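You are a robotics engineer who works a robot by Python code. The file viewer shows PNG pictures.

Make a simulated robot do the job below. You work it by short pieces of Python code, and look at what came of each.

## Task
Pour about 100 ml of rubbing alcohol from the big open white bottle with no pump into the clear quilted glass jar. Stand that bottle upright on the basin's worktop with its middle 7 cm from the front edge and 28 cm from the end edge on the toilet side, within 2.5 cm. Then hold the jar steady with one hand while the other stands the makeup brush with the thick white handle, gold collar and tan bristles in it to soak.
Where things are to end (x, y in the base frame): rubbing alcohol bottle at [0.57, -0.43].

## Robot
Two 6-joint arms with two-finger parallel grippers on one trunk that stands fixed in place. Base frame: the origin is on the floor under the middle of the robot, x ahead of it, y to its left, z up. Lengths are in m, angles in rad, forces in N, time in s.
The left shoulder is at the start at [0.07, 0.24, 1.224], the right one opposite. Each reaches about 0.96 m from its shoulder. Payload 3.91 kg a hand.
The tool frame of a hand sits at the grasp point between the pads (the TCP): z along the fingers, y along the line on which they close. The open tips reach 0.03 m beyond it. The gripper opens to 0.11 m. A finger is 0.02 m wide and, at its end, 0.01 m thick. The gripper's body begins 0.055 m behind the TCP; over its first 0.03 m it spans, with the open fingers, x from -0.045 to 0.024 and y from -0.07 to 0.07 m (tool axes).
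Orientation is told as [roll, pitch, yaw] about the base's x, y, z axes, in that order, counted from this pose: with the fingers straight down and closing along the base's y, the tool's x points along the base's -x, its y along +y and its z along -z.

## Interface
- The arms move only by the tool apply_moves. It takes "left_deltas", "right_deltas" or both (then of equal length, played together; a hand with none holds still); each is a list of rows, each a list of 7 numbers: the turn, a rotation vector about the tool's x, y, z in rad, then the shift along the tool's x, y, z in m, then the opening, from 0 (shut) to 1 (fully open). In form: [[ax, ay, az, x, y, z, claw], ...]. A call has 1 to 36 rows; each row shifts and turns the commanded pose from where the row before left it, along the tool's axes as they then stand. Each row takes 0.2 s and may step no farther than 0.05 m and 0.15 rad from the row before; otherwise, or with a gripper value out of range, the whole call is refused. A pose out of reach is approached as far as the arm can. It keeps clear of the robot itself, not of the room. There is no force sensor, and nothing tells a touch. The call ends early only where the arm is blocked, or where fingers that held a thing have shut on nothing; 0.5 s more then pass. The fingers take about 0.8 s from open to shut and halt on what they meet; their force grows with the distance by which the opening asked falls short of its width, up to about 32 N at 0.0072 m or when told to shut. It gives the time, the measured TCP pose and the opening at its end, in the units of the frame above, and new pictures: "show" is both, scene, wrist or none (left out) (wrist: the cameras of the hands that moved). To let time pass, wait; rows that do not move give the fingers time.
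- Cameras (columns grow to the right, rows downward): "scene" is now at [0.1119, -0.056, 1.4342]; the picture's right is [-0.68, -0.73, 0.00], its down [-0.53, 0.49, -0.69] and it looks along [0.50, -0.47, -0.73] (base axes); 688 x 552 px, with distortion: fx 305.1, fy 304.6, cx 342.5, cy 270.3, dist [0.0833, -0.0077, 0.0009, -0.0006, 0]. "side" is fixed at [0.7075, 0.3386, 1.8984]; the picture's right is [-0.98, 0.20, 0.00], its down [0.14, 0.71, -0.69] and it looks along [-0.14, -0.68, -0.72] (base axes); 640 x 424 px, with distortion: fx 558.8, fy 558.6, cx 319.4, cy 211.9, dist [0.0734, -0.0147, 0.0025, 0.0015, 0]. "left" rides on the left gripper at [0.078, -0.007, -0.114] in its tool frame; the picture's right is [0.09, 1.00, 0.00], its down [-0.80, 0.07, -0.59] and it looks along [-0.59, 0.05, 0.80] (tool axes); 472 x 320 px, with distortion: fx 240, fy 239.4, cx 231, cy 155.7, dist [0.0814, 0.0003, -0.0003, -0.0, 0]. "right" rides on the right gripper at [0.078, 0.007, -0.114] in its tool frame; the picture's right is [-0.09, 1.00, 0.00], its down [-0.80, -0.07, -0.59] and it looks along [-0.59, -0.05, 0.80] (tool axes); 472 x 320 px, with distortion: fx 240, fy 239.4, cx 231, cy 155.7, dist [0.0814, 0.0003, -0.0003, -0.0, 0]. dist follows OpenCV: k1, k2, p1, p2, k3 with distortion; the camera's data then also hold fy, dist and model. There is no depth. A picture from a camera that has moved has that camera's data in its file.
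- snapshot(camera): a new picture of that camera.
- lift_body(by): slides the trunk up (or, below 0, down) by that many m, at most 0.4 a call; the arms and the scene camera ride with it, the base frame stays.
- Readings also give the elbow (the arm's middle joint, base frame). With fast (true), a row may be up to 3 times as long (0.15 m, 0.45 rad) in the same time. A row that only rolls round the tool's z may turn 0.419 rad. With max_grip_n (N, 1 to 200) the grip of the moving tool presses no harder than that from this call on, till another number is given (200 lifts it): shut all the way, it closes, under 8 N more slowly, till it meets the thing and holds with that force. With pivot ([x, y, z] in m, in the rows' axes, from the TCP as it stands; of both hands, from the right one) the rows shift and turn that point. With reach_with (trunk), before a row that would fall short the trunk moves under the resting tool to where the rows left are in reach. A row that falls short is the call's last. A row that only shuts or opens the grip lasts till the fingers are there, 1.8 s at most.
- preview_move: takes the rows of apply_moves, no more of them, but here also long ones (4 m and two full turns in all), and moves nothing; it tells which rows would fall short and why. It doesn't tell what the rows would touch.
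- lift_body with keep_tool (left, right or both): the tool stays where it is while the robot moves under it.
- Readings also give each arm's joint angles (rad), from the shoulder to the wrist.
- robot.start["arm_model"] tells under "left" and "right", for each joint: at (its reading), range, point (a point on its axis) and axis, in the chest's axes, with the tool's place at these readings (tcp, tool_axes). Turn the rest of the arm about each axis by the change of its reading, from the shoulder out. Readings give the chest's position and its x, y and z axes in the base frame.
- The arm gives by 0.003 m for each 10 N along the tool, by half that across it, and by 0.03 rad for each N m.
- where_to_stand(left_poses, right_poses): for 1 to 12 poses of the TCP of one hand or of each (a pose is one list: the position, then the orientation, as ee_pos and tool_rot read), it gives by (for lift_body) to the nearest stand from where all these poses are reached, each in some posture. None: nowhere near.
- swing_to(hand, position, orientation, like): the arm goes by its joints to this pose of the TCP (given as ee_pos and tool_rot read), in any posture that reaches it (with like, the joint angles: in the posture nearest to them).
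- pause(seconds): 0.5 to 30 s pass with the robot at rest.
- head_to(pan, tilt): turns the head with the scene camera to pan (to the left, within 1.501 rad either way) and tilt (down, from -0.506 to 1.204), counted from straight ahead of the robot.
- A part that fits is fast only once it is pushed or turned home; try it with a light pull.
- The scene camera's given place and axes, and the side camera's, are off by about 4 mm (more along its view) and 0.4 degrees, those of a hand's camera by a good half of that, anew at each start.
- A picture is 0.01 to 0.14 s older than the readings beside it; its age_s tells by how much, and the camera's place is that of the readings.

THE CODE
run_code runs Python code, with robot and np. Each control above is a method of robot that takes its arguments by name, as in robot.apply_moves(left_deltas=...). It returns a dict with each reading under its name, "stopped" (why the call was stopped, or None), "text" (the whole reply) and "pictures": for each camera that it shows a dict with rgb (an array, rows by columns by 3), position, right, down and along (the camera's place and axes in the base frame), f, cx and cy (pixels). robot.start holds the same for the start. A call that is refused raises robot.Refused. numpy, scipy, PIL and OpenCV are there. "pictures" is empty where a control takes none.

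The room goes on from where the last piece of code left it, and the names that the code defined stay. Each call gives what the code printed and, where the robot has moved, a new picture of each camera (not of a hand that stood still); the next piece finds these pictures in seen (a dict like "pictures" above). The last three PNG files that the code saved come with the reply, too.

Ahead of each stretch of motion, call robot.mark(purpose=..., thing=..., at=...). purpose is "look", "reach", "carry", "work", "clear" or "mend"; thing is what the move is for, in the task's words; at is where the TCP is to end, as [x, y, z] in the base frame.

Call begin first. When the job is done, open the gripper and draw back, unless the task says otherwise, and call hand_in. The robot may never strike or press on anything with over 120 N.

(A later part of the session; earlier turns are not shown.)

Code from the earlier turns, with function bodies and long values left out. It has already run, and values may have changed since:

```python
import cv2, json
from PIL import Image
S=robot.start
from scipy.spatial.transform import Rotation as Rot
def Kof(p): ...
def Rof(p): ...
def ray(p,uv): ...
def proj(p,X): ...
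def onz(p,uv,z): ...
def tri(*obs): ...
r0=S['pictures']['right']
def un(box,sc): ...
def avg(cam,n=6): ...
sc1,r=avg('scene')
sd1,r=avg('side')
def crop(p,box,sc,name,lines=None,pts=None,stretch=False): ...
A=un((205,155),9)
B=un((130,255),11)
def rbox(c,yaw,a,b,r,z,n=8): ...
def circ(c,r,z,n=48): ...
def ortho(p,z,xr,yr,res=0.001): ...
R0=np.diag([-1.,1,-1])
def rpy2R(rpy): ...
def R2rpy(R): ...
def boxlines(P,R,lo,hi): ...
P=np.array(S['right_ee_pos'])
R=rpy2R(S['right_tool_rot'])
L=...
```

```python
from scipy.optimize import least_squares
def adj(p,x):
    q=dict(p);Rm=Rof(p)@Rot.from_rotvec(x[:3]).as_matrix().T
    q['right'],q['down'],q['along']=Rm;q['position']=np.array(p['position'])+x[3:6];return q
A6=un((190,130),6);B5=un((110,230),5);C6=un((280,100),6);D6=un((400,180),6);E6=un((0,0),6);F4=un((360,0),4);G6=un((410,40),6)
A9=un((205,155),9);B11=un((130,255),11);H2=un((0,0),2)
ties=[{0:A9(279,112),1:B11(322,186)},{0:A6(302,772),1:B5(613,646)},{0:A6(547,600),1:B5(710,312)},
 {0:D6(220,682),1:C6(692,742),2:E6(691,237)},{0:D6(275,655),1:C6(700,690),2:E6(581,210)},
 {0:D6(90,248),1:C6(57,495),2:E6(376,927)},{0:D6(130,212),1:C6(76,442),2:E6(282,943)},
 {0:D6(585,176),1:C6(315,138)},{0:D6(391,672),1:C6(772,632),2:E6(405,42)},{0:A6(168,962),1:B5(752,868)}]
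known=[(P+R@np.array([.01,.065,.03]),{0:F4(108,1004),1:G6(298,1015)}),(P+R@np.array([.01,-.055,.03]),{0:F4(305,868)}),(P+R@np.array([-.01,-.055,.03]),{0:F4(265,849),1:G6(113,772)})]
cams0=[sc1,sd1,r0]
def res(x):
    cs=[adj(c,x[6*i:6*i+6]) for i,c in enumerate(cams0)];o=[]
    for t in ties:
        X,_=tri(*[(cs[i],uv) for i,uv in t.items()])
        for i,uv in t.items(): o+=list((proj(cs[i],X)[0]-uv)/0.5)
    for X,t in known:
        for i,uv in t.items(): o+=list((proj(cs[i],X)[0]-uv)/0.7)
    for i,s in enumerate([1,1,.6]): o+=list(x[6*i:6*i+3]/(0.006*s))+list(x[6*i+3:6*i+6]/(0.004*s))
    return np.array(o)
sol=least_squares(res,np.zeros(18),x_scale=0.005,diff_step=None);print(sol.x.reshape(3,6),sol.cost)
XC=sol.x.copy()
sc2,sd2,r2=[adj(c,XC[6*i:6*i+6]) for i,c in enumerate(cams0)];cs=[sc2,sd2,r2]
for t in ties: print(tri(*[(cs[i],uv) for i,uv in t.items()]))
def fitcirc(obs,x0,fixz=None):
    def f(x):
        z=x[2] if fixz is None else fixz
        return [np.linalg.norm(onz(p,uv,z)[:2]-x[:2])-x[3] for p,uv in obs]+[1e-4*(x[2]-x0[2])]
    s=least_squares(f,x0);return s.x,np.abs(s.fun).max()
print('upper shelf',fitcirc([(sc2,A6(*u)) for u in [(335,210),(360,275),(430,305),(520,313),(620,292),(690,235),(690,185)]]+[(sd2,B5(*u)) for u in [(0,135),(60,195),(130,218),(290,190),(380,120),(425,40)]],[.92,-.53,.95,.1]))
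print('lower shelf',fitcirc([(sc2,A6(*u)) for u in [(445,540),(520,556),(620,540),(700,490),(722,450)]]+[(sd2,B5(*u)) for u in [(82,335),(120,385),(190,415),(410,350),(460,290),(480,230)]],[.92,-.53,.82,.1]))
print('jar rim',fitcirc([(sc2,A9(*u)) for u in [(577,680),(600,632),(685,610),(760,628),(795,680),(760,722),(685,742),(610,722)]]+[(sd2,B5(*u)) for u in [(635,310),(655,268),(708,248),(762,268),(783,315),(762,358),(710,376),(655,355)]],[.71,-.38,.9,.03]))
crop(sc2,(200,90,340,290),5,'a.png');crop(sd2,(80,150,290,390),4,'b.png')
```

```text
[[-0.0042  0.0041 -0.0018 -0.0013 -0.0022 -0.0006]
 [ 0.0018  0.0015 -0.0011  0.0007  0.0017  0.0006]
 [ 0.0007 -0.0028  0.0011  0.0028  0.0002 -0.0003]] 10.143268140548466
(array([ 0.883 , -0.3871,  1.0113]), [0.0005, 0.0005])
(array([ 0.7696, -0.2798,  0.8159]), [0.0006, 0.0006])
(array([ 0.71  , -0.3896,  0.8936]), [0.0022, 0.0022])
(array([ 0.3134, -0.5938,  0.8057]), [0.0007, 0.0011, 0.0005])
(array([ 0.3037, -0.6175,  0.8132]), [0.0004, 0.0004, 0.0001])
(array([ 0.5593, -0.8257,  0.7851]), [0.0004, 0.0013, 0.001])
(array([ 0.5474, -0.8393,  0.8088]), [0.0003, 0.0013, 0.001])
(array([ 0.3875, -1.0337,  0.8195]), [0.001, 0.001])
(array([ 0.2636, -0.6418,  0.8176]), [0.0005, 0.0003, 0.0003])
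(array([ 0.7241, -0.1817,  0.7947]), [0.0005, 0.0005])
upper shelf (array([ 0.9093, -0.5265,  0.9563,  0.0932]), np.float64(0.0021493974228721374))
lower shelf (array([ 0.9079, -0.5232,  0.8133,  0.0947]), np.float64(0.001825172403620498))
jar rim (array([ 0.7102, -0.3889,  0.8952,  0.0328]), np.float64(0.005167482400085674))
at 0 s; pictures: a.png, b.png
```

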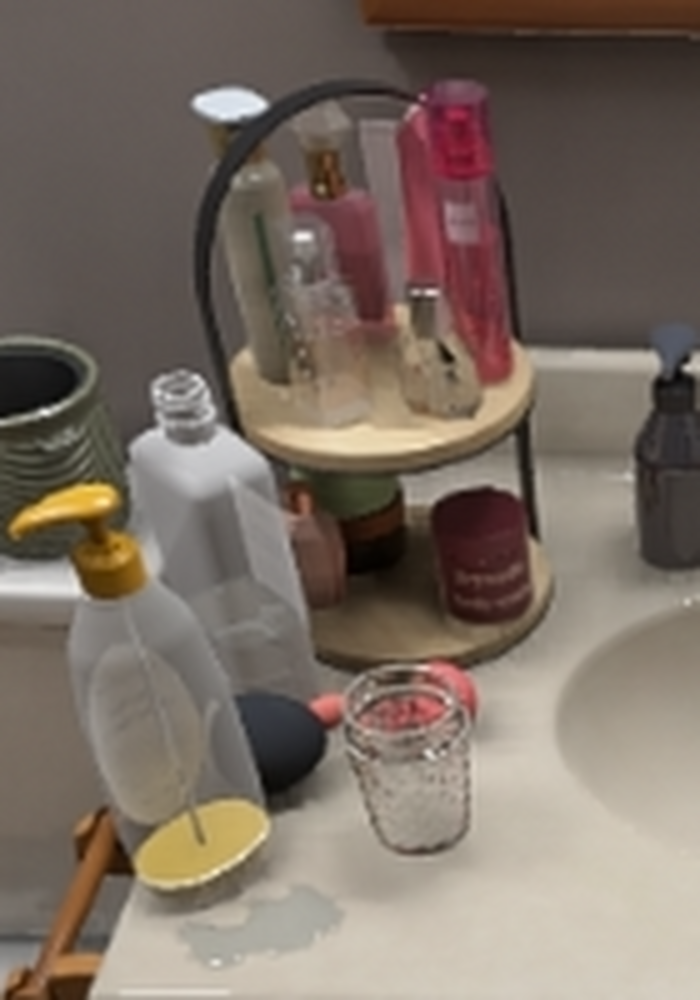

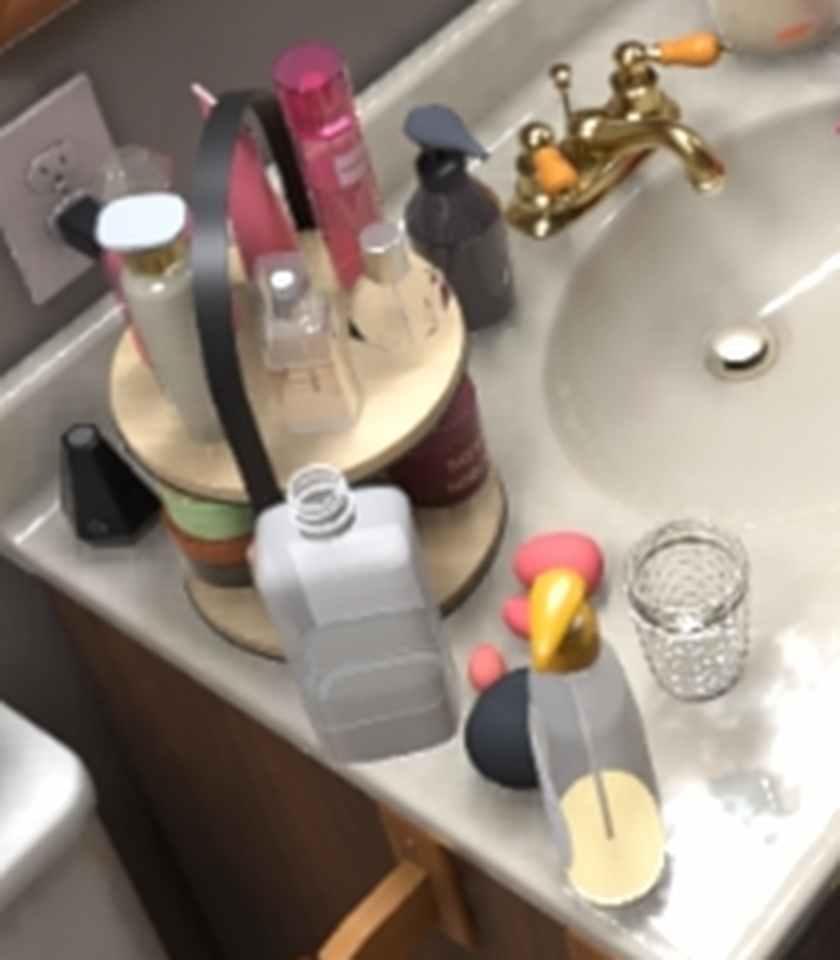

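```python
ZT=0.80
def bottle_lines(c,yaw,a=.039,b=.026,r=.012,zs=(0.803,0.865,0.975),zm=1.0113):
    return [rbox(c,yaw,a,b,r,z) for z in zs]+[circ(c,.0145,zm)]
bc=np.array([.883,-.387])
L=bottle_lines(bc,0.05)
crop(sc2,(205,155,305,275),9,'a.png',stretch=(40,220),lines=L+[circ([.7102,-.3889],.032,.8952),circ([.7102,-.3889],.026,.802)])
crop(sd2,(130,255,220,350),11,'b.png',stretch=(80,255),lines=L)
crop(sd2,(220,265,290,335),11,'c.png',stretch=(80,255),lines=[circ([.7102,-.3889],.032,.8952),circ([.7102,-.3889],.026,.802)])
```

```text
at 0 s; pictures: a.png, b.png, c.png
```

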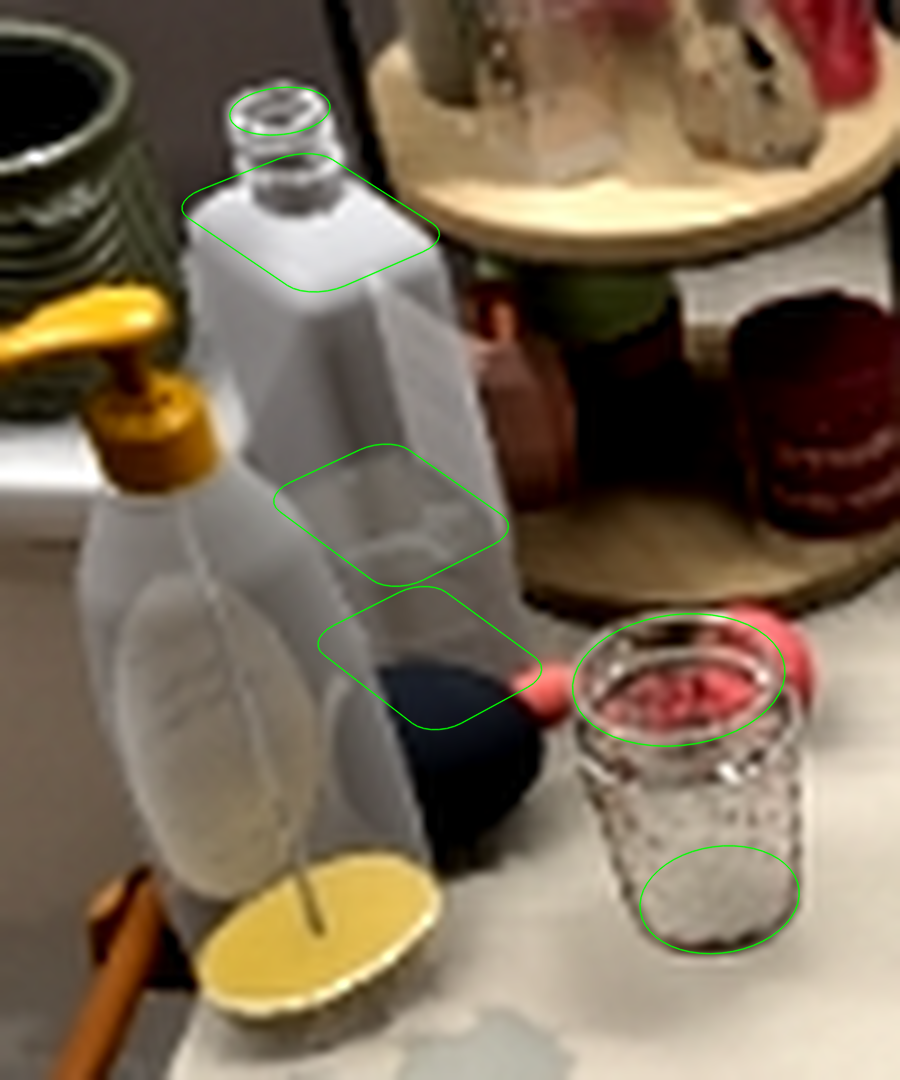

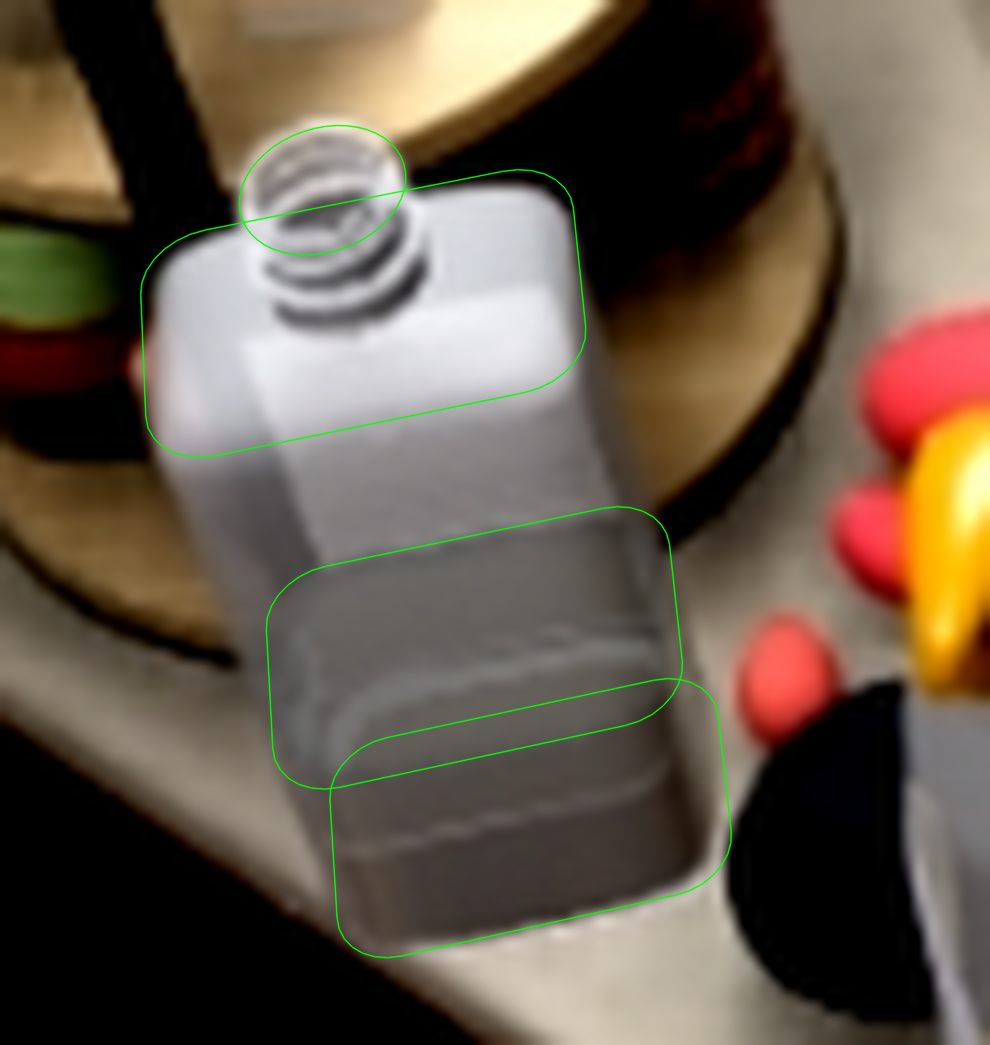

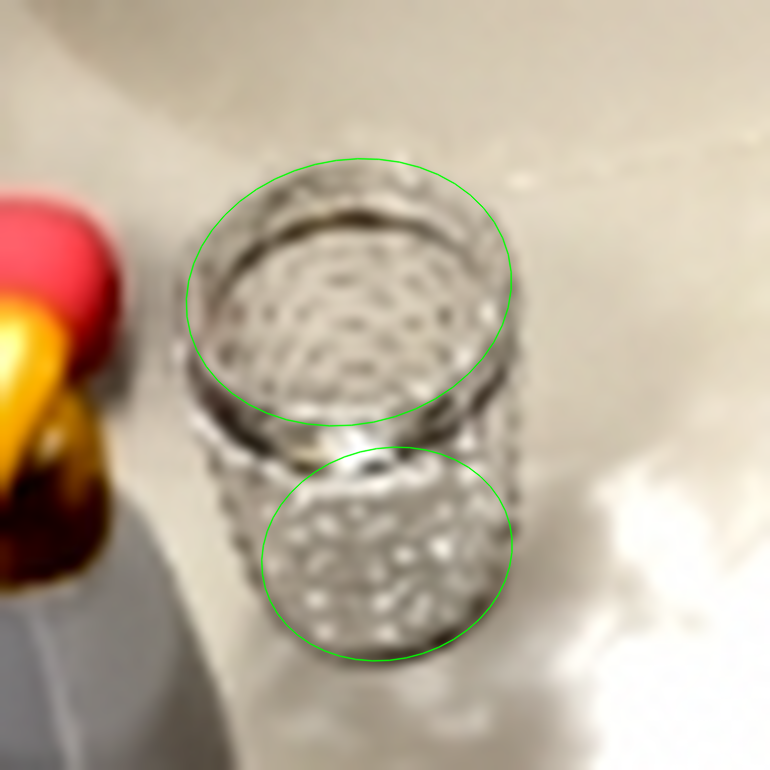

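```python
AM=S['arm_model']
CH0=np.array(S['chest position']);CA=np.array(S['chest axes']).T
def fk(h,q,dz=0,full=False):
    m=AM[h];Rm=np.eye(3);t=np.zeros(3);pts=[]
    for i in range(7):
        p=np.array(m['point'][i]);a=np.array(m['axis'][i]);pts.append(Rm@p+t)
        if np.linalg.norm(a)<.5: continue
        Ri=Rot.from_rotvec(a/np.linalg.norm(a)*(q[i]-m['at'][i])).as_matrix()
        t=t+Rm@(p-Ri@p);Rm=Rm@Ri
    ch=CH0+[0,0,dz]
    Pp=ch+CA@(Rm@np.array(m['tcp'])+t);Rr=CA@Rm@np.array(m['tool_axes']).T
    return (Pp,Rr,[ch+CA@p for p in pts]) if full else (Pp,Rr)
IDX=[0,1,3,4,5,6]
def ik(h,Pt,Rt,q0,dz=0):
    rg=np.array(AM[h]['range'])[IDX]
    def f(x):
        q=np.zeros(7);q[IDX]=x;p,r=fk(h,q,dz)
        return np.r_[p-Pt,0.2*Rot.from_matrix(r@Rt.T).as_rotvec()]
    s=least_squares(f,np.clip(np.array(q0)[IDX],rg[:,0]+1e-4,rg[:,1]-1e-4),bounds=(rg[:,0],rg[:,1]),max_nfev=60)
    q=np.zeros(7);q[IDX]=s.x;return q,np.linalg.norm(s.fun)
def ikall(h,Pt,Rt,dz=0,n=14):
    rg=np.array(AM[h]['range']);out=[];rs=np.random.RandomState(0)
    for i in range(n):
        q,e=ik(h,np.array(Pt),Rt,rs.uniform(rg[:,0],rg[:,1]),dz)
        if e<1e-3 and not any(np.abs(q-o).max()<.05 for o in out): out.append(q)
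    return out
def Rg(az,pitch,roll=0):
    # fingers toward azimuth az, pitched down; camera on top at roll 0 (degrees)
    a,p=np.radians([az,pitch]);z=np.array([np.cos(a)*np.cos(p),np.sin(a)*np.cos(p),-np.sin(p)])
    x=np.array([np.cos(a)*np.sin(p),np.sin(a)*np.sin(p),np.cos(p)])
    return np.c_[x,np.cross(z,x),z]@Rot.from_rotvec([0,0,np.radians(roll)]).as_matrix()
def rot(ax,deg): ax=np.array(ax,float);return Rot.from_rotvec(ax/np.linalg.norm(ax)*np.radians(deg)).as_matrix()
print(fk('right',S['right_joint angles']),fk('left',S['left_joint angles'])[0])
I5=un((200,90),5);J4=un((80,150),4)
print('post',onz(sd2,J4(262,495),.956),onz(sd2,J4(247,495),.956),onz(sd2,J4(277,495),.956),onz(sc2,I5(228,405),.956))
print('hoop top',tri((sc2,I5(360,85)),(sd2,J4(218,135))))
print('perf1',tri((sc2,I5(305,235)),(sd2,J4(283,280))),'perf2',tri((sc2,I5(423,290)),(sd2,J4(380,236))),'pink',tri((sc2,I5(456,90)),(sd2,J4(309,65))),'soap',tri((sc2,I5(673,335)),(sd2,J4(435,125))))
print('black sponge',tri((sc2,I5(272,738)),(sd2,J4(522,728))),'pink sp',tri((sc2,I5(440,692)),(sd2,J4(558,565))))
for dz in (0,-.1,-.2):
    print('dz',dz)
    for nm,h,Pt,Rt in [('grasp','right',[.862,-.388,.925],Rg(2,20)),('pour','right',[.69,-.48,.94],rot([1,0,0],-90)@Rg(0,20)),('place','right',[.555,-.42,.925],Rg(-35,20)),('brushA','right',[.28,-.668,.83],Rg(-59,45)),('brushB','right',[.28,-.668,.83],Rg(-59,45,180)),('insA','right',[.71,-.389,.94],Rg(70,45,180)),('insB','right',[.71,-.389,.94],Rg(70,45)),('jar','left',[.705,-.384,.86],Rg(-45,15))]:
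        print(nm,[ (q.round(2).tolist()) for q in ikall(h,Pt,Rt,dz,8)])
```

```text
(array([ 0.3101, -0.3905,  1.1628]), array([[-1.    , -0.0015,  0.0014],
       [-0.0015,  1.    ,  0.001 ],
       [-0.0014,  0.001 , -1.    ]])) [0.4489 0.3792 1.0993]
post [ 0.9217 -0.4338  0.956 ] [ 0.9293 -0.4353  0.956 ] [ 0.9141 -0.4322  0.956 ] [ 0.9456 -0.4398  0.956 ]
hoop top (array([ 0.9096, -0.5418,  1.1173]), [0.0035, 0.0035])
perf1 (array([ 0.8889, -0.4821,  1.0637]), [0.0003, 0.0003]) perf2 (array([ 0.8445, -0.5261,  1.038 ]), [0.0023, 0.0023]) pink (array([ 0.8638, -0.5754,  1.1225]), [0.0001, 0.0001]) soap (array([ 0.8217, -0.6927,  0.9636]), [0.0001, 0.0001])
black sponge (array([ 0.8109, -0.3524,  0.8248]), [0.0016, 0.0016]) pink sp (array([ 0.7836, -0.4571,  0.8217]), [0.0001, 0.0001])
dz 0
grasp [[0.67, 0.27, 0.0, 1.12, -2.67, 0.6, -0.27], [0.67, 0.27, 0.0, 1.12, 0.47, -0.6, 2.88]]
pour [[0.19, 0.46, 0.0, 1.65, 2.6, 0.46, -0.61], [0.19, 0.46, 0.0, 1.65, -0.54, -0.46, 2.53]]
place [[-0.01, 0.33, 0.0, 2.11, 2.69, 1.15, 0.76], [-0.01, 0.33, 0.0, 2.11, -0.46, -1.15, -2.38]]
brushA []
brushB []
insA [[0.74, 0.5, 0.0, 1.14, -1.97, 1.72, 1.91], [0.74, 0.5, 0.0, 1.14, 1.17, -1.72, -1.23]]
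insB [[0.74, 0.5, 0.0, 1.14, -1.97, 1.72, -1.23], [0.74, 0.5, 0.0, 1.14, 1.17, -1.72, 1.91]]
jar []
dz -0.1
grasp [[0.75, 0.29, 0.0, 1.26, -2.73, 0.81, -0.16], [0.75, 0.29, 0.0, 1.26, 0.41, -0.81, 2.98]]
pour [[0.27, 0.54, 0.0, 1.81, -0.27, -0.67, 2.31]]
place [[0.16, 0.4, 0.0, 2.25, 2.82, 1.42, 0.64], [0.16, 0.4, 0.0, 2.25, -0.33, -1.42, -2.5]]
brushA []
brushB []
insA [[0.86, 0.52, 0.0, 1.21, -1.94, 1.85, 2.06], [0.86, 0.52, 0.0, 1.21, 1.2, -1.85, -1.08]]
insB [[0.86, 0.52, 0.0, 1.21, -1.94, 1.85, -1.08], [0.86, 0.52, 0.0, 1.21, 1.2, -1.85, 2.06]]
jar []
dz -0.2
grasp [[0.88, 0.3, 0.0, 1.32, -2.76, 1.0, -0.12]]
pour [[0.43, 0.6, 0.0, 1.9, -0.08, -0.87, 2.17]]
place [[0.4, 0.45, 0.0, 2.32, -0.22, -1.68, -2.62]]
brushA []
brushB []
insA [[1.03, 0.52, 0.0, 1.21, -1.93, 1.97, 2.17], [1.03, 0.52, 0.0, 1.21, 1.21, -1.97, -0.97]]
insB [[1.03, 0.52, 0.0, 1.21, -1.93, 1.97, -0.97], [1.03, 0.52, 0.0, 1.21, 1.21, -1.97, 2.17]]
jar []
at 0 s; pictures: none, as the robot has not moved
```

```python
def pose(P,R): return [float(v) for v in list(P)+list(R2rpy(R))]
for az in (-45,-70,-90):
  for pitch in (10,45):
    for Pt in ([.71,-.389,.86],[.69,-.25,.86]):
      try:
        r=robot.where_to_stand(left_poses=[pose(Pt,Rg(az,pitch))]);print(az,pitch,Pt,r['text'][:200])
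      except robot.Refused as e: print('ref',e)
for qe in (0.035,0.3,.6,.9,1.2):
    p,r,pts=fk('left',[1.2,-.4,0,qe,0,0,0],0,True);print(qe,pts[3],pts[5],np.linalg.norm(pts[5]-pts[1]))
```

```text
-45 10 [0.71, -0.389, 0.86] by: None
-45 10 [0.69, -0.25, 0.86] by: None
-45 45 [0.71, -0.389, 0.86] by: None
-45 45 [0.69, -0.25, 0.86] by: None
-70 10 [0.71, -0.389, 0.86] by: None
-70 10 [0.69, -0.25, 0.86] by: None
-70 45 [0.71, -0.389, 0.86] by: None
-70 45 [0.69, -0.25, 0.86] by: None
-90 10 [0.71, -0.389, 0.86] by: None
-90 10 [0.69, -0.25, 0.86] by: None
-90 45 [0.71, -0.389, 0.86] by: None
-90 45 [0.69, -0.25, 0.86] by: None
0.035 [0.4301 0.0815 1.1048] [ 0.7369 -0.0587  0.9776] 0.7705570540905011
0.3 [0.4301 0.0815 1.1048] [ 0.7621 -0.0546  1.0694] 0.7673369796467954
0.6 [0.4301 0.0815 1.1048] [ 0.7625 -0.0385  1.176 ] 0.7475401684686395
0.9 [0.4301 0.0815 1.1048] [ 0.7333 -0.0117  1.2761] 0.711035521992107
1.2 [0.4301 0.0815 1.1048] [0.677  0.0235 1.361 ] 0.6586561078862436
at 0 s; pictures: scene, side
```

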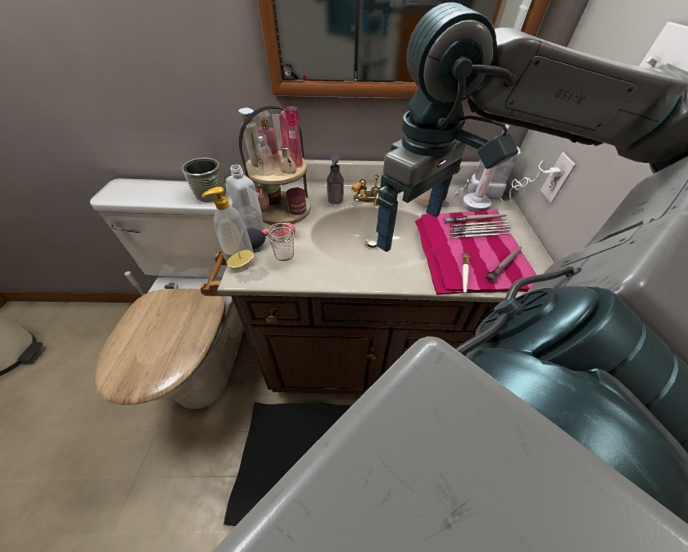

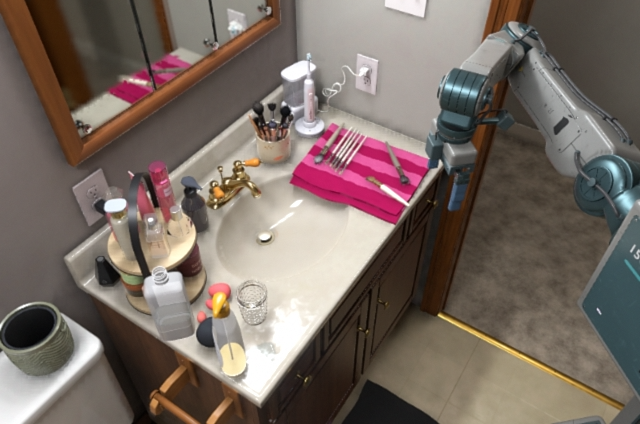

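```python
for y in (-.20,-.22,-.23,-.24,-.25,-.27):
    r=robot.where_to_stand(left_poses=[pose([.68,y,.94],Rg(-90,0))]);print(y,r['text'][:200])
for dz in (0,.08,.2):
    print('dz',dz)
    for pitch in (60,75,90,105,120):
        print(' brush',pitch,[q.round(2).tolist() for q in ikall('right',[.305,-.712,.84],Rg(-59,pitch),dz,8)])
    for nm,h,Pt,Rt in [('jarR','right',[.705,-.384,.85],Rg(-45,20)),('K','right',[.675,-.285,.85],Rg(-40,20)),('insL','left',[.68,-.23,.94],Rg(-90,0)),('topL','left',[.68,-.19,1.04],Rg(-90,0))]:
        print(' ',nm,[ (q.round(2).tolist()) for q in ikall(h,Pt,Rt,dz,10)])
```

```text
code10:3: UserWarning: Gimbal lock detected. Setting third angle to zero since it is not possible to uniquely determine all angles.
  r=robot.where_to_stand(left_poses=[pose([.68,y,.94],Rg(-90,0))]);print(y,r['text'][:200])
-0.2 by: -0.6
-0.22 by: None
-0.23 by: None
-0.24 by: None
-0.25 by: None
-0.27 by: None
dz 0
 brush 60 []
 brush 75 []
 brush 90 []
 brush 105 []
 brush 120 [[-0.42, 1.42, 0.0, 1.19, -1.25, 1.57, 0.55], [-0.42, 1.42, 0.0, 1.2, 1.89, -1.57, -2.59]]
  jarR [[0.34, 0.04, 0.0, 1.49, 2.26, 0.98, 0.96], [0.34, 0.04, 0.0, 1.49, -0.88, -0.98, -2.18]]
  K [[0.24, -0.17, 0.0, 1.61, 2.13, 0.93, 0.88], [0.24, -0.17, 0.0, 1.61, -1.02, -0.92, -2.27]]
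  insL []
  topL []
dz 0.08
 brush 60 []
 brush 75 []
 brush 90 []
 brush 105 [[-0.49, 1.33, 0.0, 1.29, -1.47, 1.24, 0.63], [-0.49, 1.33, 0.0, 1.29, 1.67, -1.24, -2.51]]
 brush 120 [[-0.13, 1.13, 0.0, 1.03, -1.64, 1.7, 0.49], [-0.13, 1.13, 0.0, 1.03, 1.5, -1.7, -2.65]]
  jarR [[0.32, 0.04, 0.0, 1.29, 2.12, 0.86, 1.19], [0.32, 0.04, 0.0, 1.29, -1.03, -0.86, -1.95]]
  K [[0.22, -0.14, 0.0, 1.42, 1.99, 0.82, 1.12], [0.22, -0.14, 0.0, 1.42, -1.15, -0.82, -2.02]]
  insL [[0.83, -0.38, 0.0, 0.4, -1.73, 1.22, -1.88], [0.83, -0.38, 0.0, 0.4, 1.42, -1.22, 1.26]]
  topL [[0.7, -0.39, 0.0, 0.93, -1.89, 1.34, -1.47], [0.7, -0.39, 0.0, 0.93, 1.25, -1.34, 1.67]]
dz 0.2
 brush 60 [[-0.55, 0.98, 0.0, 1.46, -2.73, 0.73, 1.35], [-0.55, 0.98, 0.0, 1.46, 0.41, -0.73, -1.8]]
 brush 75 [[-0.48, 1.03, 0.0, 1.37, -2.27, 0.83, 0.98], [-0.48, 1.03, 0.0, 1.37, 0.88, -0.83, -2.16]]
 brush 90 [[-0.33, 1.01, 0.0, 1.2, -1.98, 1.07, 0.67], [-0.33, 1.01, 0.0, 1.2, 1.16, -1.07, -2.47]]
 brush 105 [[-0.12, 0.95, 0.0, 0.96, -1.91, 1.37, 0.45], [-0.12, 0.95, 0.0, 0.96, 1.23, -1.37, -2.69]]
 brush 120 [[0.19, 0.87, 0.0, 0.57, -2.04, 1.64, 0.21], [0.19, 0.87, 0.0, 0.57, 1.1, -1.64, -2.93]]
  jarR [[0.39, 0.03, 0.0, 0.85, -1.39, -0.72, -1.46], [0.39, 0.03, 0.0, 0.85, 1.75, 0.72, 1.68]]
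  K [[0.27, -0.11, 0.0, 1.01, -1.48, -0.72, -1.53], [0.27, -0.11, 0.0, 1.01, 1.67, 0.72, 1.61]]
  insL []
  topL [[0.78, -0.33, 0.0, 0.46, -1.72, 1.28, -1.88], [0.78, -0.33, 0.0, 0.46, 1.42, -1.28, 1.27]]
at 0 s; pictures: scene, side
```

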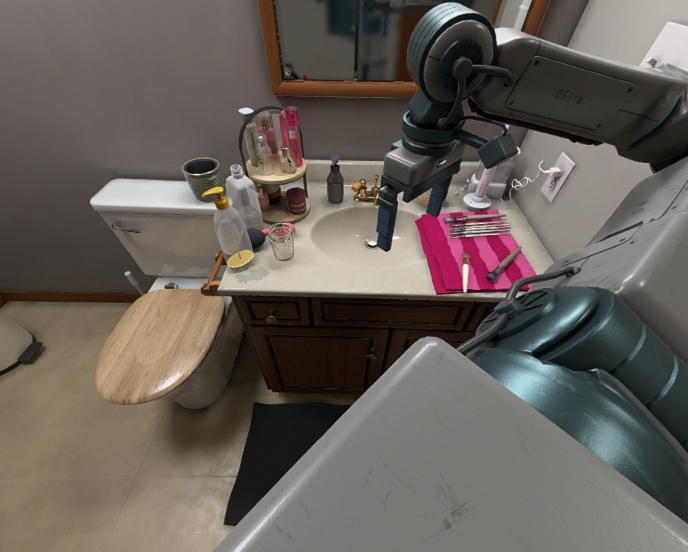

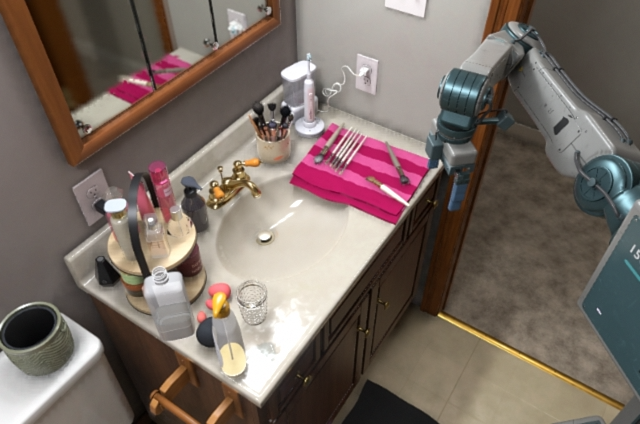

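```python
import warnings;warnings.filterwarnings('ignore')
def rows_from(P0,Ra,poses):
    rows=[];P0=np.array(P0,float)
    for (P1,R1,g) in poses:
        rows.append([float(v) for v in np.r_[Rot.from_matrix(Ra.T@R1).as_rotvec(),Ra.T@(np.array(P1)-P0),g]]);P0=np.array(P1,float);Ra=R1
    return rows
qL0=np.array(S['left_joint angles']);qR0=np.array(S['right_joint angles'])
qa,e=ik('left',np.array([.66,-.12,.93]),Rg(-90,0),[0.7,-0.39,0,0.93,1.25,-1.34,1.67]);print(qa,e)
ps=[(*fk('left',qL0+(qa-qL0)*t),1) for t in np.linspace(0,1,21)[1:]]
ps+=[(np.array([.68,y,.865]),Rg(-90,0),1) for y in (-.18,-.19,-.2,-.21,-.22,-.23,-.235,-.24,-.245,-.25,-.26)]
r=robot.preview_move(left_deltas=rows_from(S['left_ee_pos'],rpy2R(S['left_tool_rot']),ps));print(r['text']);print({k:v for k,v in r.items() if k not in('text','pictures')})
for p in ps[20:]: print(p[0],ik('left',p[0],p[1],qa))
```

```text
[ 0.5844 -0.2922  0.      1.0889  1.3106 -1.437   1.6909] 8.857538473158578e-14
left hand would fall short: row 21, 22, 23, 24, 25, 26, 27, 28, 29, 30, 31 (row 21: the arm would meet the robot's body; short by 0.091 m and 0.0 rad; no clear posture reaches the last pose from here; with reach_with the robot looks for a place from which the rows are in reach)
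{'stopped': None, 'left hand would fall short': "row 21, 22, 23, 24, 25, 26, 27, 28, 29, 30, 31 (row 21: the arm would meet the robot's body; short by 0.091 m and 0.0 rad; no clear posture reaches the last pose from here; with reach_with the robot looks for a place from which the rows are in reach)"}
[ 0.68  -0.18   0.865] (array([ 0.7233, -0.3317,  0.    ,  0.6425,  1.3675, -1.3072,  1.3929]), np.float64(8.218045776918904e-12))
[ 0.68  -0.19   0.865] (array([ 0.7377, -0.3435,  0.    ,  0.6105,  1.3688, -1.2914,  1.3768]), np.float64(3.657243374997274e-11))
[ 0.68  -0.2    0.865] (array([ 0.7539, -0.355 ,  0.    ,  0.5751,  1.3721, -1.275 ,  1.3588]), np.float64(1.2153411662553374e-10))
[ 0.68  -0.21   0.865] (array([ 0.7724, -0.3662,  0.    ,  0.5354,  1.3779, -1.258 ,  1.3384]), np.float64(1.8942653162386497e-10))
[ 0.68  -0.22   0.865] (array([ 0.7938, -0.377 ,  0.    ,  0.4901,  1.3868, -1.2402,  1.3148]), np.float64(3.008933490412185e-12))
[ 0.68  -0.23   0.865] (array([ 0.8194, -0.3874,  0.    ,  0.4371,  1.4   , -1.2217,  1.2867]), np.float64(1.1895906768460761e-10))
[ 0.68  -0.235  0.865] (array([ 0.8343, -0.3925,  0.    ,  0.4064,  1.4088, -1.212 ,  1.2702]), np.float64(9.423824091750236e-12))
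[ 0.68  -0.24   0.865] (array([ 0.8514, -0.3974,  0.    ,  0.3717,  1.4197, -1.2021,  1.2514]), np.float64(3.3970698333317747e-10))
[ 0.68  -0.245  0.865] (array([ 0.8761, -0.4014,  0.    ,  0.3222,  1.4377, -1.1926,  1.2239]), np.float64(0.0004218196345515386))
[ 0.68  -0.25   0.865] (array([ 1.0217, -0.4014,  0.    ,  0.0349,  1.5563, -1.1771,  1.0597]), np.float64(0.002097181747187529))
[ 0.68  -0.26   0.865] (array([ 1.0179, -0.4014,  0.    ,  0.0425,  1.5531, -1.1772,  1.064 ]), np.float64(0.010485501564533999))
at 0 s; pictures: scene, side
```

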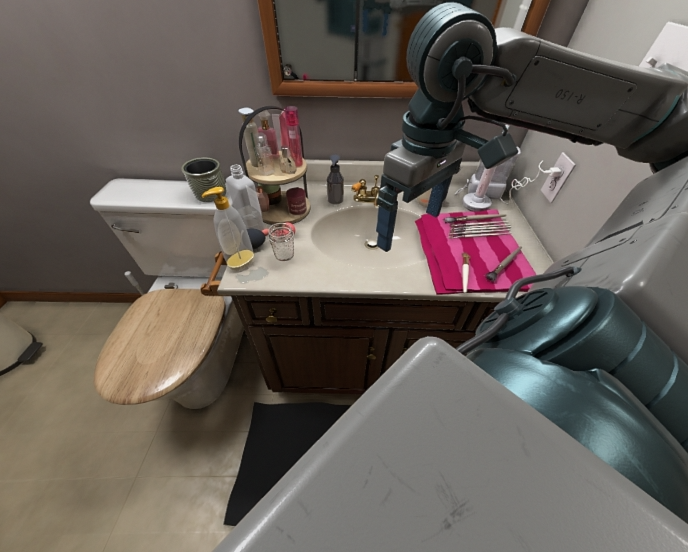

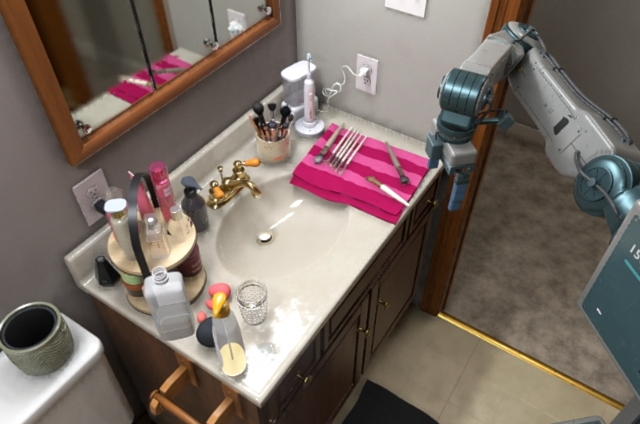

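```python
import re
def prevq(h,qs,P0=None,Ra=None):
    P0=S[h+'_ee_pos'] if P0 is None else P0;Ra=rpy2R(S[h+'_tool_rot']) if Ra is None else Ra
    r=robot.preview_move(**{h+'_deltas':rows_from(P0,Ra,[(*fk(h,q),1) for q in qs])});return r['text']
for q0 in (.4,.6,.8,1.0,1.2,1.4,1.6,1.8,2.0):
    qb=np.array([q0,-.2,0,.42,1.42,-1.3,1.27])
    qs=[qL0+(qb-qL0)*t for t in np.linspace(0,1,16)[1:]]
    q1s=np.arange(-.21,-.405,-.01)
    for v in q1s: q=qb.copy();q[1]=v;qs.append(q)
    t=prevq('left',qs);m=re.search(r'row (\d+)',t)
    i=int(m.group(1))-2 if m else len(qs)-1
    print(q0,qs[i].round(2),'wrist',fk('left',qs[i],0,True)[2][5],t[t.find('('):][:100])
```

```text
0.4 [ 0.4  -0.22  0.    0.42  1.42 -1.3   1.27] wrist [0.4916 0.0783 0.6095] (row 18: the arm would meet the robot's body; short by 0.01 m and 0.017 rad; no clear posture reache
0.6 [ 0.6  -0.29  0.    0.42  1.42 -1.3   1.27] wrist [0.5976 0.0277 0.7162] (row 25: the arm would meet the robot's body; short by 0.01 m and 0.017 rad; no clear posture reache
0.8 [ 0.8  -0.35  0.    0.42  1.42 -1.3   1.27] wrist [ 0.6777 -0.0148  0.8407] (row 31: the arm would meet the robot's body; short by 0.005 m and 0.0 rad; no clear posture reaches
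1.0 [ 1.   -0.4   0.    0.42  1.42 -1.3   1.27] wrist [ 0.73   -0.0495  0.9763] h
1.2 [ 1.2  -0.4   0.    0.42  1.42 -1.3   1.27] wrist [ 0.7659 -0.0495  1.1122] h
1.4 [ 1.4  -0.4   0.    0.42  1.42 -1.3   1.27] wrist [ 0.7741 -0.0495  1.2524] h
1.6 [ 1.6  -0.4   0.    0.42  1.42 -1.3   1.27] wrist [ 0.7542 -0.0495  1.3916] h
1.8 [ 1.8  -0.4   0.    0.42  1.42 -1.3   1.27] wrist [ 0.7071 -0.0495  1.5239] h
2.0 [ 2.   -0.4   0.    0.42  1.42 -1.3   1.27] wrist [ 0.6346 -0.0495  1.6443] h
at 0 s; pictures: scene, side
```

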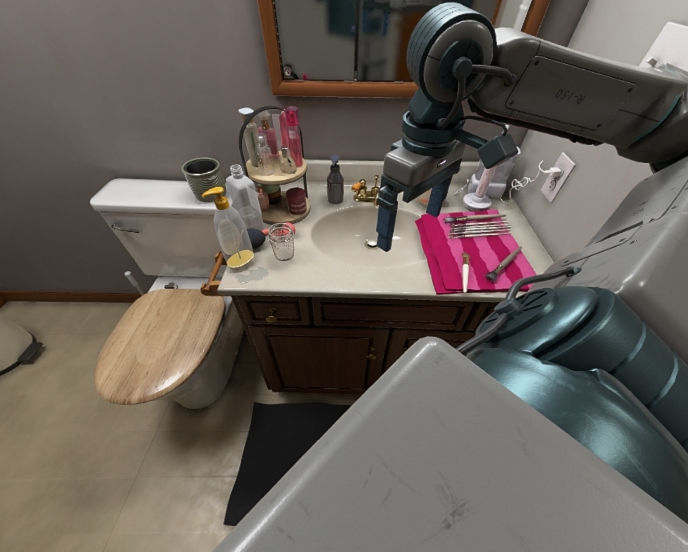

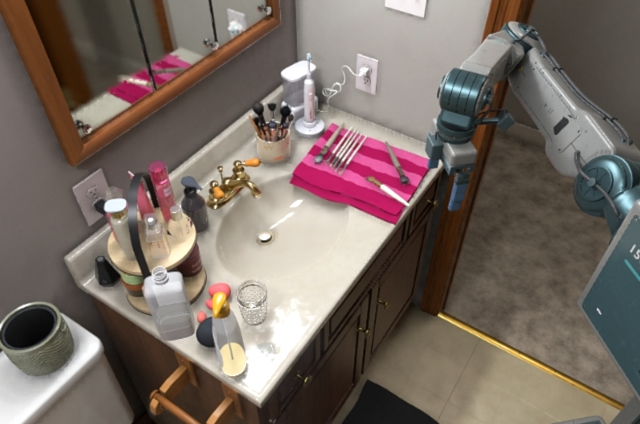

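```python
col,e=tri((sc2,D6(394,507)),(sd2,C6(610,517)),(r2,E6(190,275)));print('collar',col,e)
tip,e=tri((sc2,D6(397,440)),(sd2,C6(525,468)),(r2,E6(92,378)));print('tip',tip,e)
hend=np.array([0.2636,-0.6418,0.8176]);d=col-hend;print(np.linalg.norm(d),np.degrees(np.arctan2(d[1],d[0])),np.linalg.norm(tip-hend))
# wall and door frame
print('wall',onz(sc2,D6(915,495),.8),onz(sc2,D6(680,115),.8),onz(sd2,C6(300,35),.8),onz(sd2,C6(870,258),.8),'door foot',onz(sd2,H2(880,630),0),onz(sd2,H2(843,622),0),onz(sd2,H2(1235,818),0))
for u in [(170,965),(600,972),(1000,975)]: print(onz(sc2,A6(*u),.797))
for u in [(0,690),(400,692)]: print(onz(sc2,D6(*u),.797))
BC=np.array([.883,-.387,.80]);BYAW=2.3;JC=np.array([.7102,-.3889]);ZM=1.0113
for phi in (15,22):
  Pg=np.array([.866,-.3877,.925]);Rgr=Rg(BYAW,phi)
  mt=Rgr.T@(np.r_[BC[:2],ZM]-Pg)
  for dz in (.1,.14,.18):
    print('phi',phi,'dz',dz,'grasp',ik('right',Pg,Rgr,[.7,.3,0,.8,-1.8,.4,-1.3],dz))
    for az in (0,-15):
      for th in (45,93):
        Rp=rot([0,0,1],az)@rot([1,0,0],-th)@Rg(0,phi);Pp=np.r_[JC+[0,-.008],.935+(93-th)*.001]-Rp@mt
        print('    az',az,'th',th,Pp,ik('right',Pp,Rp,[.3,.3,0,1.2,-2,-.4,-2.3],dz))
for dz in (.14,.16,.18):
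  for p in (85,90,95,100):
    q,e=ik('right',np.array([.305,-.712,.844]),Rg(-59,p,180),[-0.33,1.01,0.0,1.2,-1.98,1.07,-2.47],dz);print(dz,p,q,round(e,4),fk('right',q,dz,True)[2][3])
```

```text
collar [ 0.3148 -0.7261  0.821 ] [0.0012, 0.0008, 0.0011]
tip [ 0.3418 -0.776   0.8125] [0.0017, 0.0017, 0.0009]
0.09865134233465424 -58.71109175344782 0.15537295576453797
wall [ 0.1631 -0.9343  0.8   ] [ 0.3895 -1.1631  0.8   ] [ 0.3707 -1.1484  0.8   ] [ 0.1262 -0.9036  0.8   ] door foot [-0.0083 -0.7788  0.    ] [ 0.0573 -0.8105  0.    ] [-0.471  -0.3093  0.    ]
[ 0.7194 -0.1806  0.797 ]
[ 0.587  -0.3161  0.797 ]
[ 0.4638 -0.4461  0.797 ]
[ 0.3792 -0.525   0.797 ]
[ 0.2599 -0.6534  0.797 ]
phi 15 dz 0.1 grasp (array([ 0.6562,  0.2361,  0.    ,  0.8287, -2.1692,  0.2735, -0.8187]), np.float64(2.1955167528828004e-12))
    az 0 th 45 [ 0.6932 -0.4579  0.922 ] (array([ 0.1516,  0.3794,  0.    ,  1.4301, -0.55  , -0.2148, -3.002 ]), np.float64(0.017642922188025687))
    az 0 th 93 [ 0.6932 -0.4831  0.9395] (array([ 0.1617,  0.4068,  0.    ,  1.3863, -1.3598, -0.1889, -3.002 ]), np.float64(0.0031411407725914775))
    az -15 th 45 [ 0.678  -0.4515  0.922 ] (array([ 0.1511,  0.298 ,  0.    ,  1.5211, -0.6893, -0.5197, -2.9409]), np.float64(1.0719653379173781e-10))
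    az -15 th 93 [ 0.6715 -0.4757  0.9395] (array([ 0.1465,  0.305 ,  0.    ,  1.4141, -1.4563, -0.4712, -3.002 ]), np.float64(0.015605603918819396))
phi 15 dz 0.14 grasp (array([ 0.6882,  0.2231,  0.    ,  0.6616, -1.6783,  0.2205, -1.3388]), np.float64(5.685495227305056e-10))
    az 0 th 45 [ 0.6932 -0.4579  0.922 ] (array([ 0.161 ,  0.3607,  0.    ,  1.3374, -0.5711, -0.1529, -3.002 ]), np.float64(0.008253514528959538))
    az 0 th 93 [ 0.6932 -0.4831  0.9395] (array([ 0.1718,  0.3757,  0.    ,  1.2818, -1.812 , -0.1916, -2.5726]), np.float64(6.568046242613001e-14))
    az -15 th 45 [ 0.678  -0.4515  0.922 ] (array([ 0.1512,  0.2741,  0.    ,  1.4144, -0.8591, -0.4449, -2.7764]), np.float64(3.7209506803323633e-08))
    az -15 th 93 [ 0.6715 -0.4757  0.9395] (array([ 0.1508,  0.2834,  0.    ,  1.3473, -1.4677, -0.4676, -3.002 ]), np.float64(0.002034430683208573))
phi 15 dz 0.18 grasp (array([ 0.7725,  0.2098,  0.    ,  0.3909, -0.9498,  0.2696, -2.1104]), np.float64(1.5851512211360338e-12))
    az 0 th 45 [ 0.6932 -0.4579  0.922 ] (array([ 0.1778,  0.3425,  0.    ,  1.2315, -0.7048, -0.0844, -2.8869]), np.float64(6.844760676992494e-11))
    az 0 th 93 [ 0.6932 -0.4831  0.9395] (array([ 0.1952,  0.3454,  0.    ,  1.1473, -2.2893, -0.2476, -2.1161]), np.float64(4.4579327128330724e-10))
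    az -15 th 45 [ 0.678  -0.4515  0.922 ] (array([ 0.1625,  0.2517,  0.    ,  1.293 , -1.0927, -0.3842, -2.5459]), np.float64(7.452708514522774e-09))
    az -15 th 93 [ 0.6715 -0.4757  0.9395] (array([ 0.1679,  0.2606,  0.    ,  1.2249, -1.6808, -0.4689, -2.7877]), np.float64(1.0727103635884752e-08))
phi 22 dz 0.1 grasp (array([ 0.6745,  0.2384,  0.    ,  0.8583, -2.4855,  0.4074, -0.5107]), np.float64(1.1477138429871653e-11))
    az 0 th 45 [ 0.6932 -0.4579  0.922 ] (array([ 0.1654,  0.3457,  0.    ,  1.4525, -0.5806, -0.3581, -3.002 ]), np.float64(0.025201313415005113))
    az 0 th 93 [ 0.6932 -0.4831  0.9395] (array([ 0.1779,  0.3581,  0.    ,  1.3741, -1.4071, -0.3137, -3.002 ]), np.float64(0.007143868807010041))
    az -15 th 45 [ 0.678  -0.4515  0.922 ] (array([ 0.1807,  0.2679,  0.    ,  1.5313, -0.6588, -0.6638, -3.002 ]), np.float64(0.002679914706099848))
    az -15 th 93 [ 0.6715 -0.4757  0.9395] (array([ 0.1791,  0.2567,  0.    ,  1.3795, -1.5023, -0.5944, -3.002 ]), np.float64(0.018292013782897982))
phi 22 dz 0.14 grasp (array([ 0.697 ,  0.226 ,  0.    ,  0.709 , -2.2726,  0.3109, -0.751 ]), np.float64(1.9812747371695143e-11))
    az 0 th 45 [ 0.6932 -0.4579  0.922 ] (array([ 0.1721,  0.3289,  0.    ,  1.3633, -0.6004, -0.3001, -3.002 ]), np.float64(0.015385265024853685))
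    az 0 th 93 [ 0.6932 -0.4831  0.9395] (array([ 0.1854,  0.3321,  0.    ,  1.2839, -1.5847, -0.3093, -2.8389]), np.float64(1.8136902606242935e-10))
    az -15 th 45 [ 0.678  -0.4515  0.922 ] (array([ 0.1771,  0.2498,  0.    ,  1.4346, -0.7505, -0.5911, -2.9098]), np.float64(1.0112087579645374e-12))
    az -15 th 93 [ 0.6715 -0.4757  0.9395] (array([ 0.1825,  0.239 ,  0.    ,  1.3126, -1.5067, -0.5917, -3.002 ]), np.float64(0.004341379637623228))
phi 22 dz 0.18 grasp (array([ 0.7562,  0.2132,  0.    ,  0.4879, -1.7623,  0.2347, -1.2982]), np.float64(3.637958433703819e-13))
    az 0 th 45 [ 0.6932 -0.4579  0.922 ] (array([ 0.1856,  0.3149,  0.    ,  1.2653, -0.6153, -0.2385, -3.002 ]), np.float64(0.00528249879467671))
    az 0 th 93 [ 0.6932 -0.4831  0.9395] (array([ 0.2074,  0.3055,  0.    ,  1.1492, -1.9475, -0.3346, -2.4858]), np.float64(1.6091024115805418e-10))
    az -15 th 45 [ 0.678  -0.4515  0.922 ] (array([ 0.1837,  0.23  ,  0.    ,  1.3184, -0.9035, -0.5183, -2.7533]), np.float64(3.115162733177328e-08))
    az -15 th 93 [ 0.6715 -0.4757  0.9395] (array([ 0.1982,  0.2208,  0.    ,  1.1974, -1.6405, -0.592 , -2.8582]), np.float64(1.0750788016739088e-11))
0.14 85 [-0.6097  1.2724  0.      1.4307 -1.8573  0.8714 -2.2253] 0.0 [ 0.0184 -0.6309  1.2527]
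0.14 90 [-0.5344  1.2373  0.      1.3722 -1.7836  0.9825 -2.3376] 0.0 [ 0.0199 -0.6264  1.2373]
0.14 95 [-0.4527  1.1983  0.      1.3071 -1.7412  1.1035 -2.4289] 0.0 [ 0.0238 -0.6209  1.22  ]
0.14 100 [-0.3668  1.1577  0.      1.2353 -1.7233  1.2286 -2.5052] 0.0 [ 0.0307 -0.6145  1.2022]
0.16 85 [-0.5225  1.1773  0.      1.3831 -1.9343  0.9277 -2.2737] 0.0 [ 0.0099 -0.6177  1.2368]
0.16 90 [-0.4578  1.1538  0.      1.3238 -1.8603  1.0269 -2.3758] 0.0 [ 0.0156 -0.6139  1.2252]
0.16 95 [-0.3857  1.1252  0.      1.2575 -1.8142  1.1361 -2.4626] 0.0 [ 0.0231 -0.609   1.2117]
0.16 100 [-0.3077  1.0935  0.      1.1836 -1.7916  1.2504 -2.5378] 0.0 [ 0.0331 -0.6032  1.1974]
0.18 85 [-0.455   1.101   0.      1.332  -1.9944  0.9593 -2.3205] 0.0 [ 0.0075 -0.6046  1.2275]
0.18 90 [-0.3955  1.0841  0.      1.2716 -1.9221  1.0526 -2.4161] 0.0 [ 0.0156 -0.6014  1.2183]
0.18 95 [-0.3284  1.0621  0.      1.2036 -1.8753  1.1547 -2.4996] 0.0 [ 0.0256 -0.5971  1.2075]
0.18 100 [-0.2546  1.0365  0.      1.1273 -1.8513  1.2618 -2.574 ] 0.0 [ 0.0378 -0.5919  1.1959]
at 0 s; pictures: none, as the robot has not moved
```

```python
PC=np.array([.7696,-.2805])
PZ=[.80,.816,.86,.90,.93,.955,.975,.985,1.01,1.04];PA=[.037,.040,.043,.044,.042,.035,.022,.016,.016,.014];PB=[.025,.027,.029,.029,.028,.025,.018,.016,.016,.014]
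def ell(c,a,b,z,yaw=0):
    t=np.linspace(0,2*np.pi,48);Pq=np.c_[b*np.cos(t),a*np.sin(t),0*t]@rot([0,0,1],yaw).T;return Pq+[c[0],c[1],z]
L=[ell(PC,a,b,z) for z,a,b in zip(PZ,PA,PB)]
CC=np.array([.909,-.526])
L+=[circ(CC,.094,.956),circ(CC,.094,.944),np.array([[.913,-.431,.8],[.913,-.431,1.05]])]
C0=np.array([.7245,-.178]);U=np.array([-.698,-.716]);V=np.array([.716,-.698])
L+=[np.array([np.r_[C0+U*t,.797] for t in np.linspace(0,.95,20)]),np.array([np.r_[C0+V*t,.797] for t in np.linspace(0,.55,20)])]
print('target',C0+.28*U+.07*V)
L+=[rbox([.573,-.428],np.radians(45),.038,.026,.012,.8),circ([.688,-.272],.027,.8)]
crop(sc2,(200,150,360,310),6,'a.png',lines=L);crop(sd2,(110,230,360,410),4,'b.png',lines=L)
```

```text
target [ 0.5792 -0.4273]
at 0 s; pictures: a.png, b.png
```

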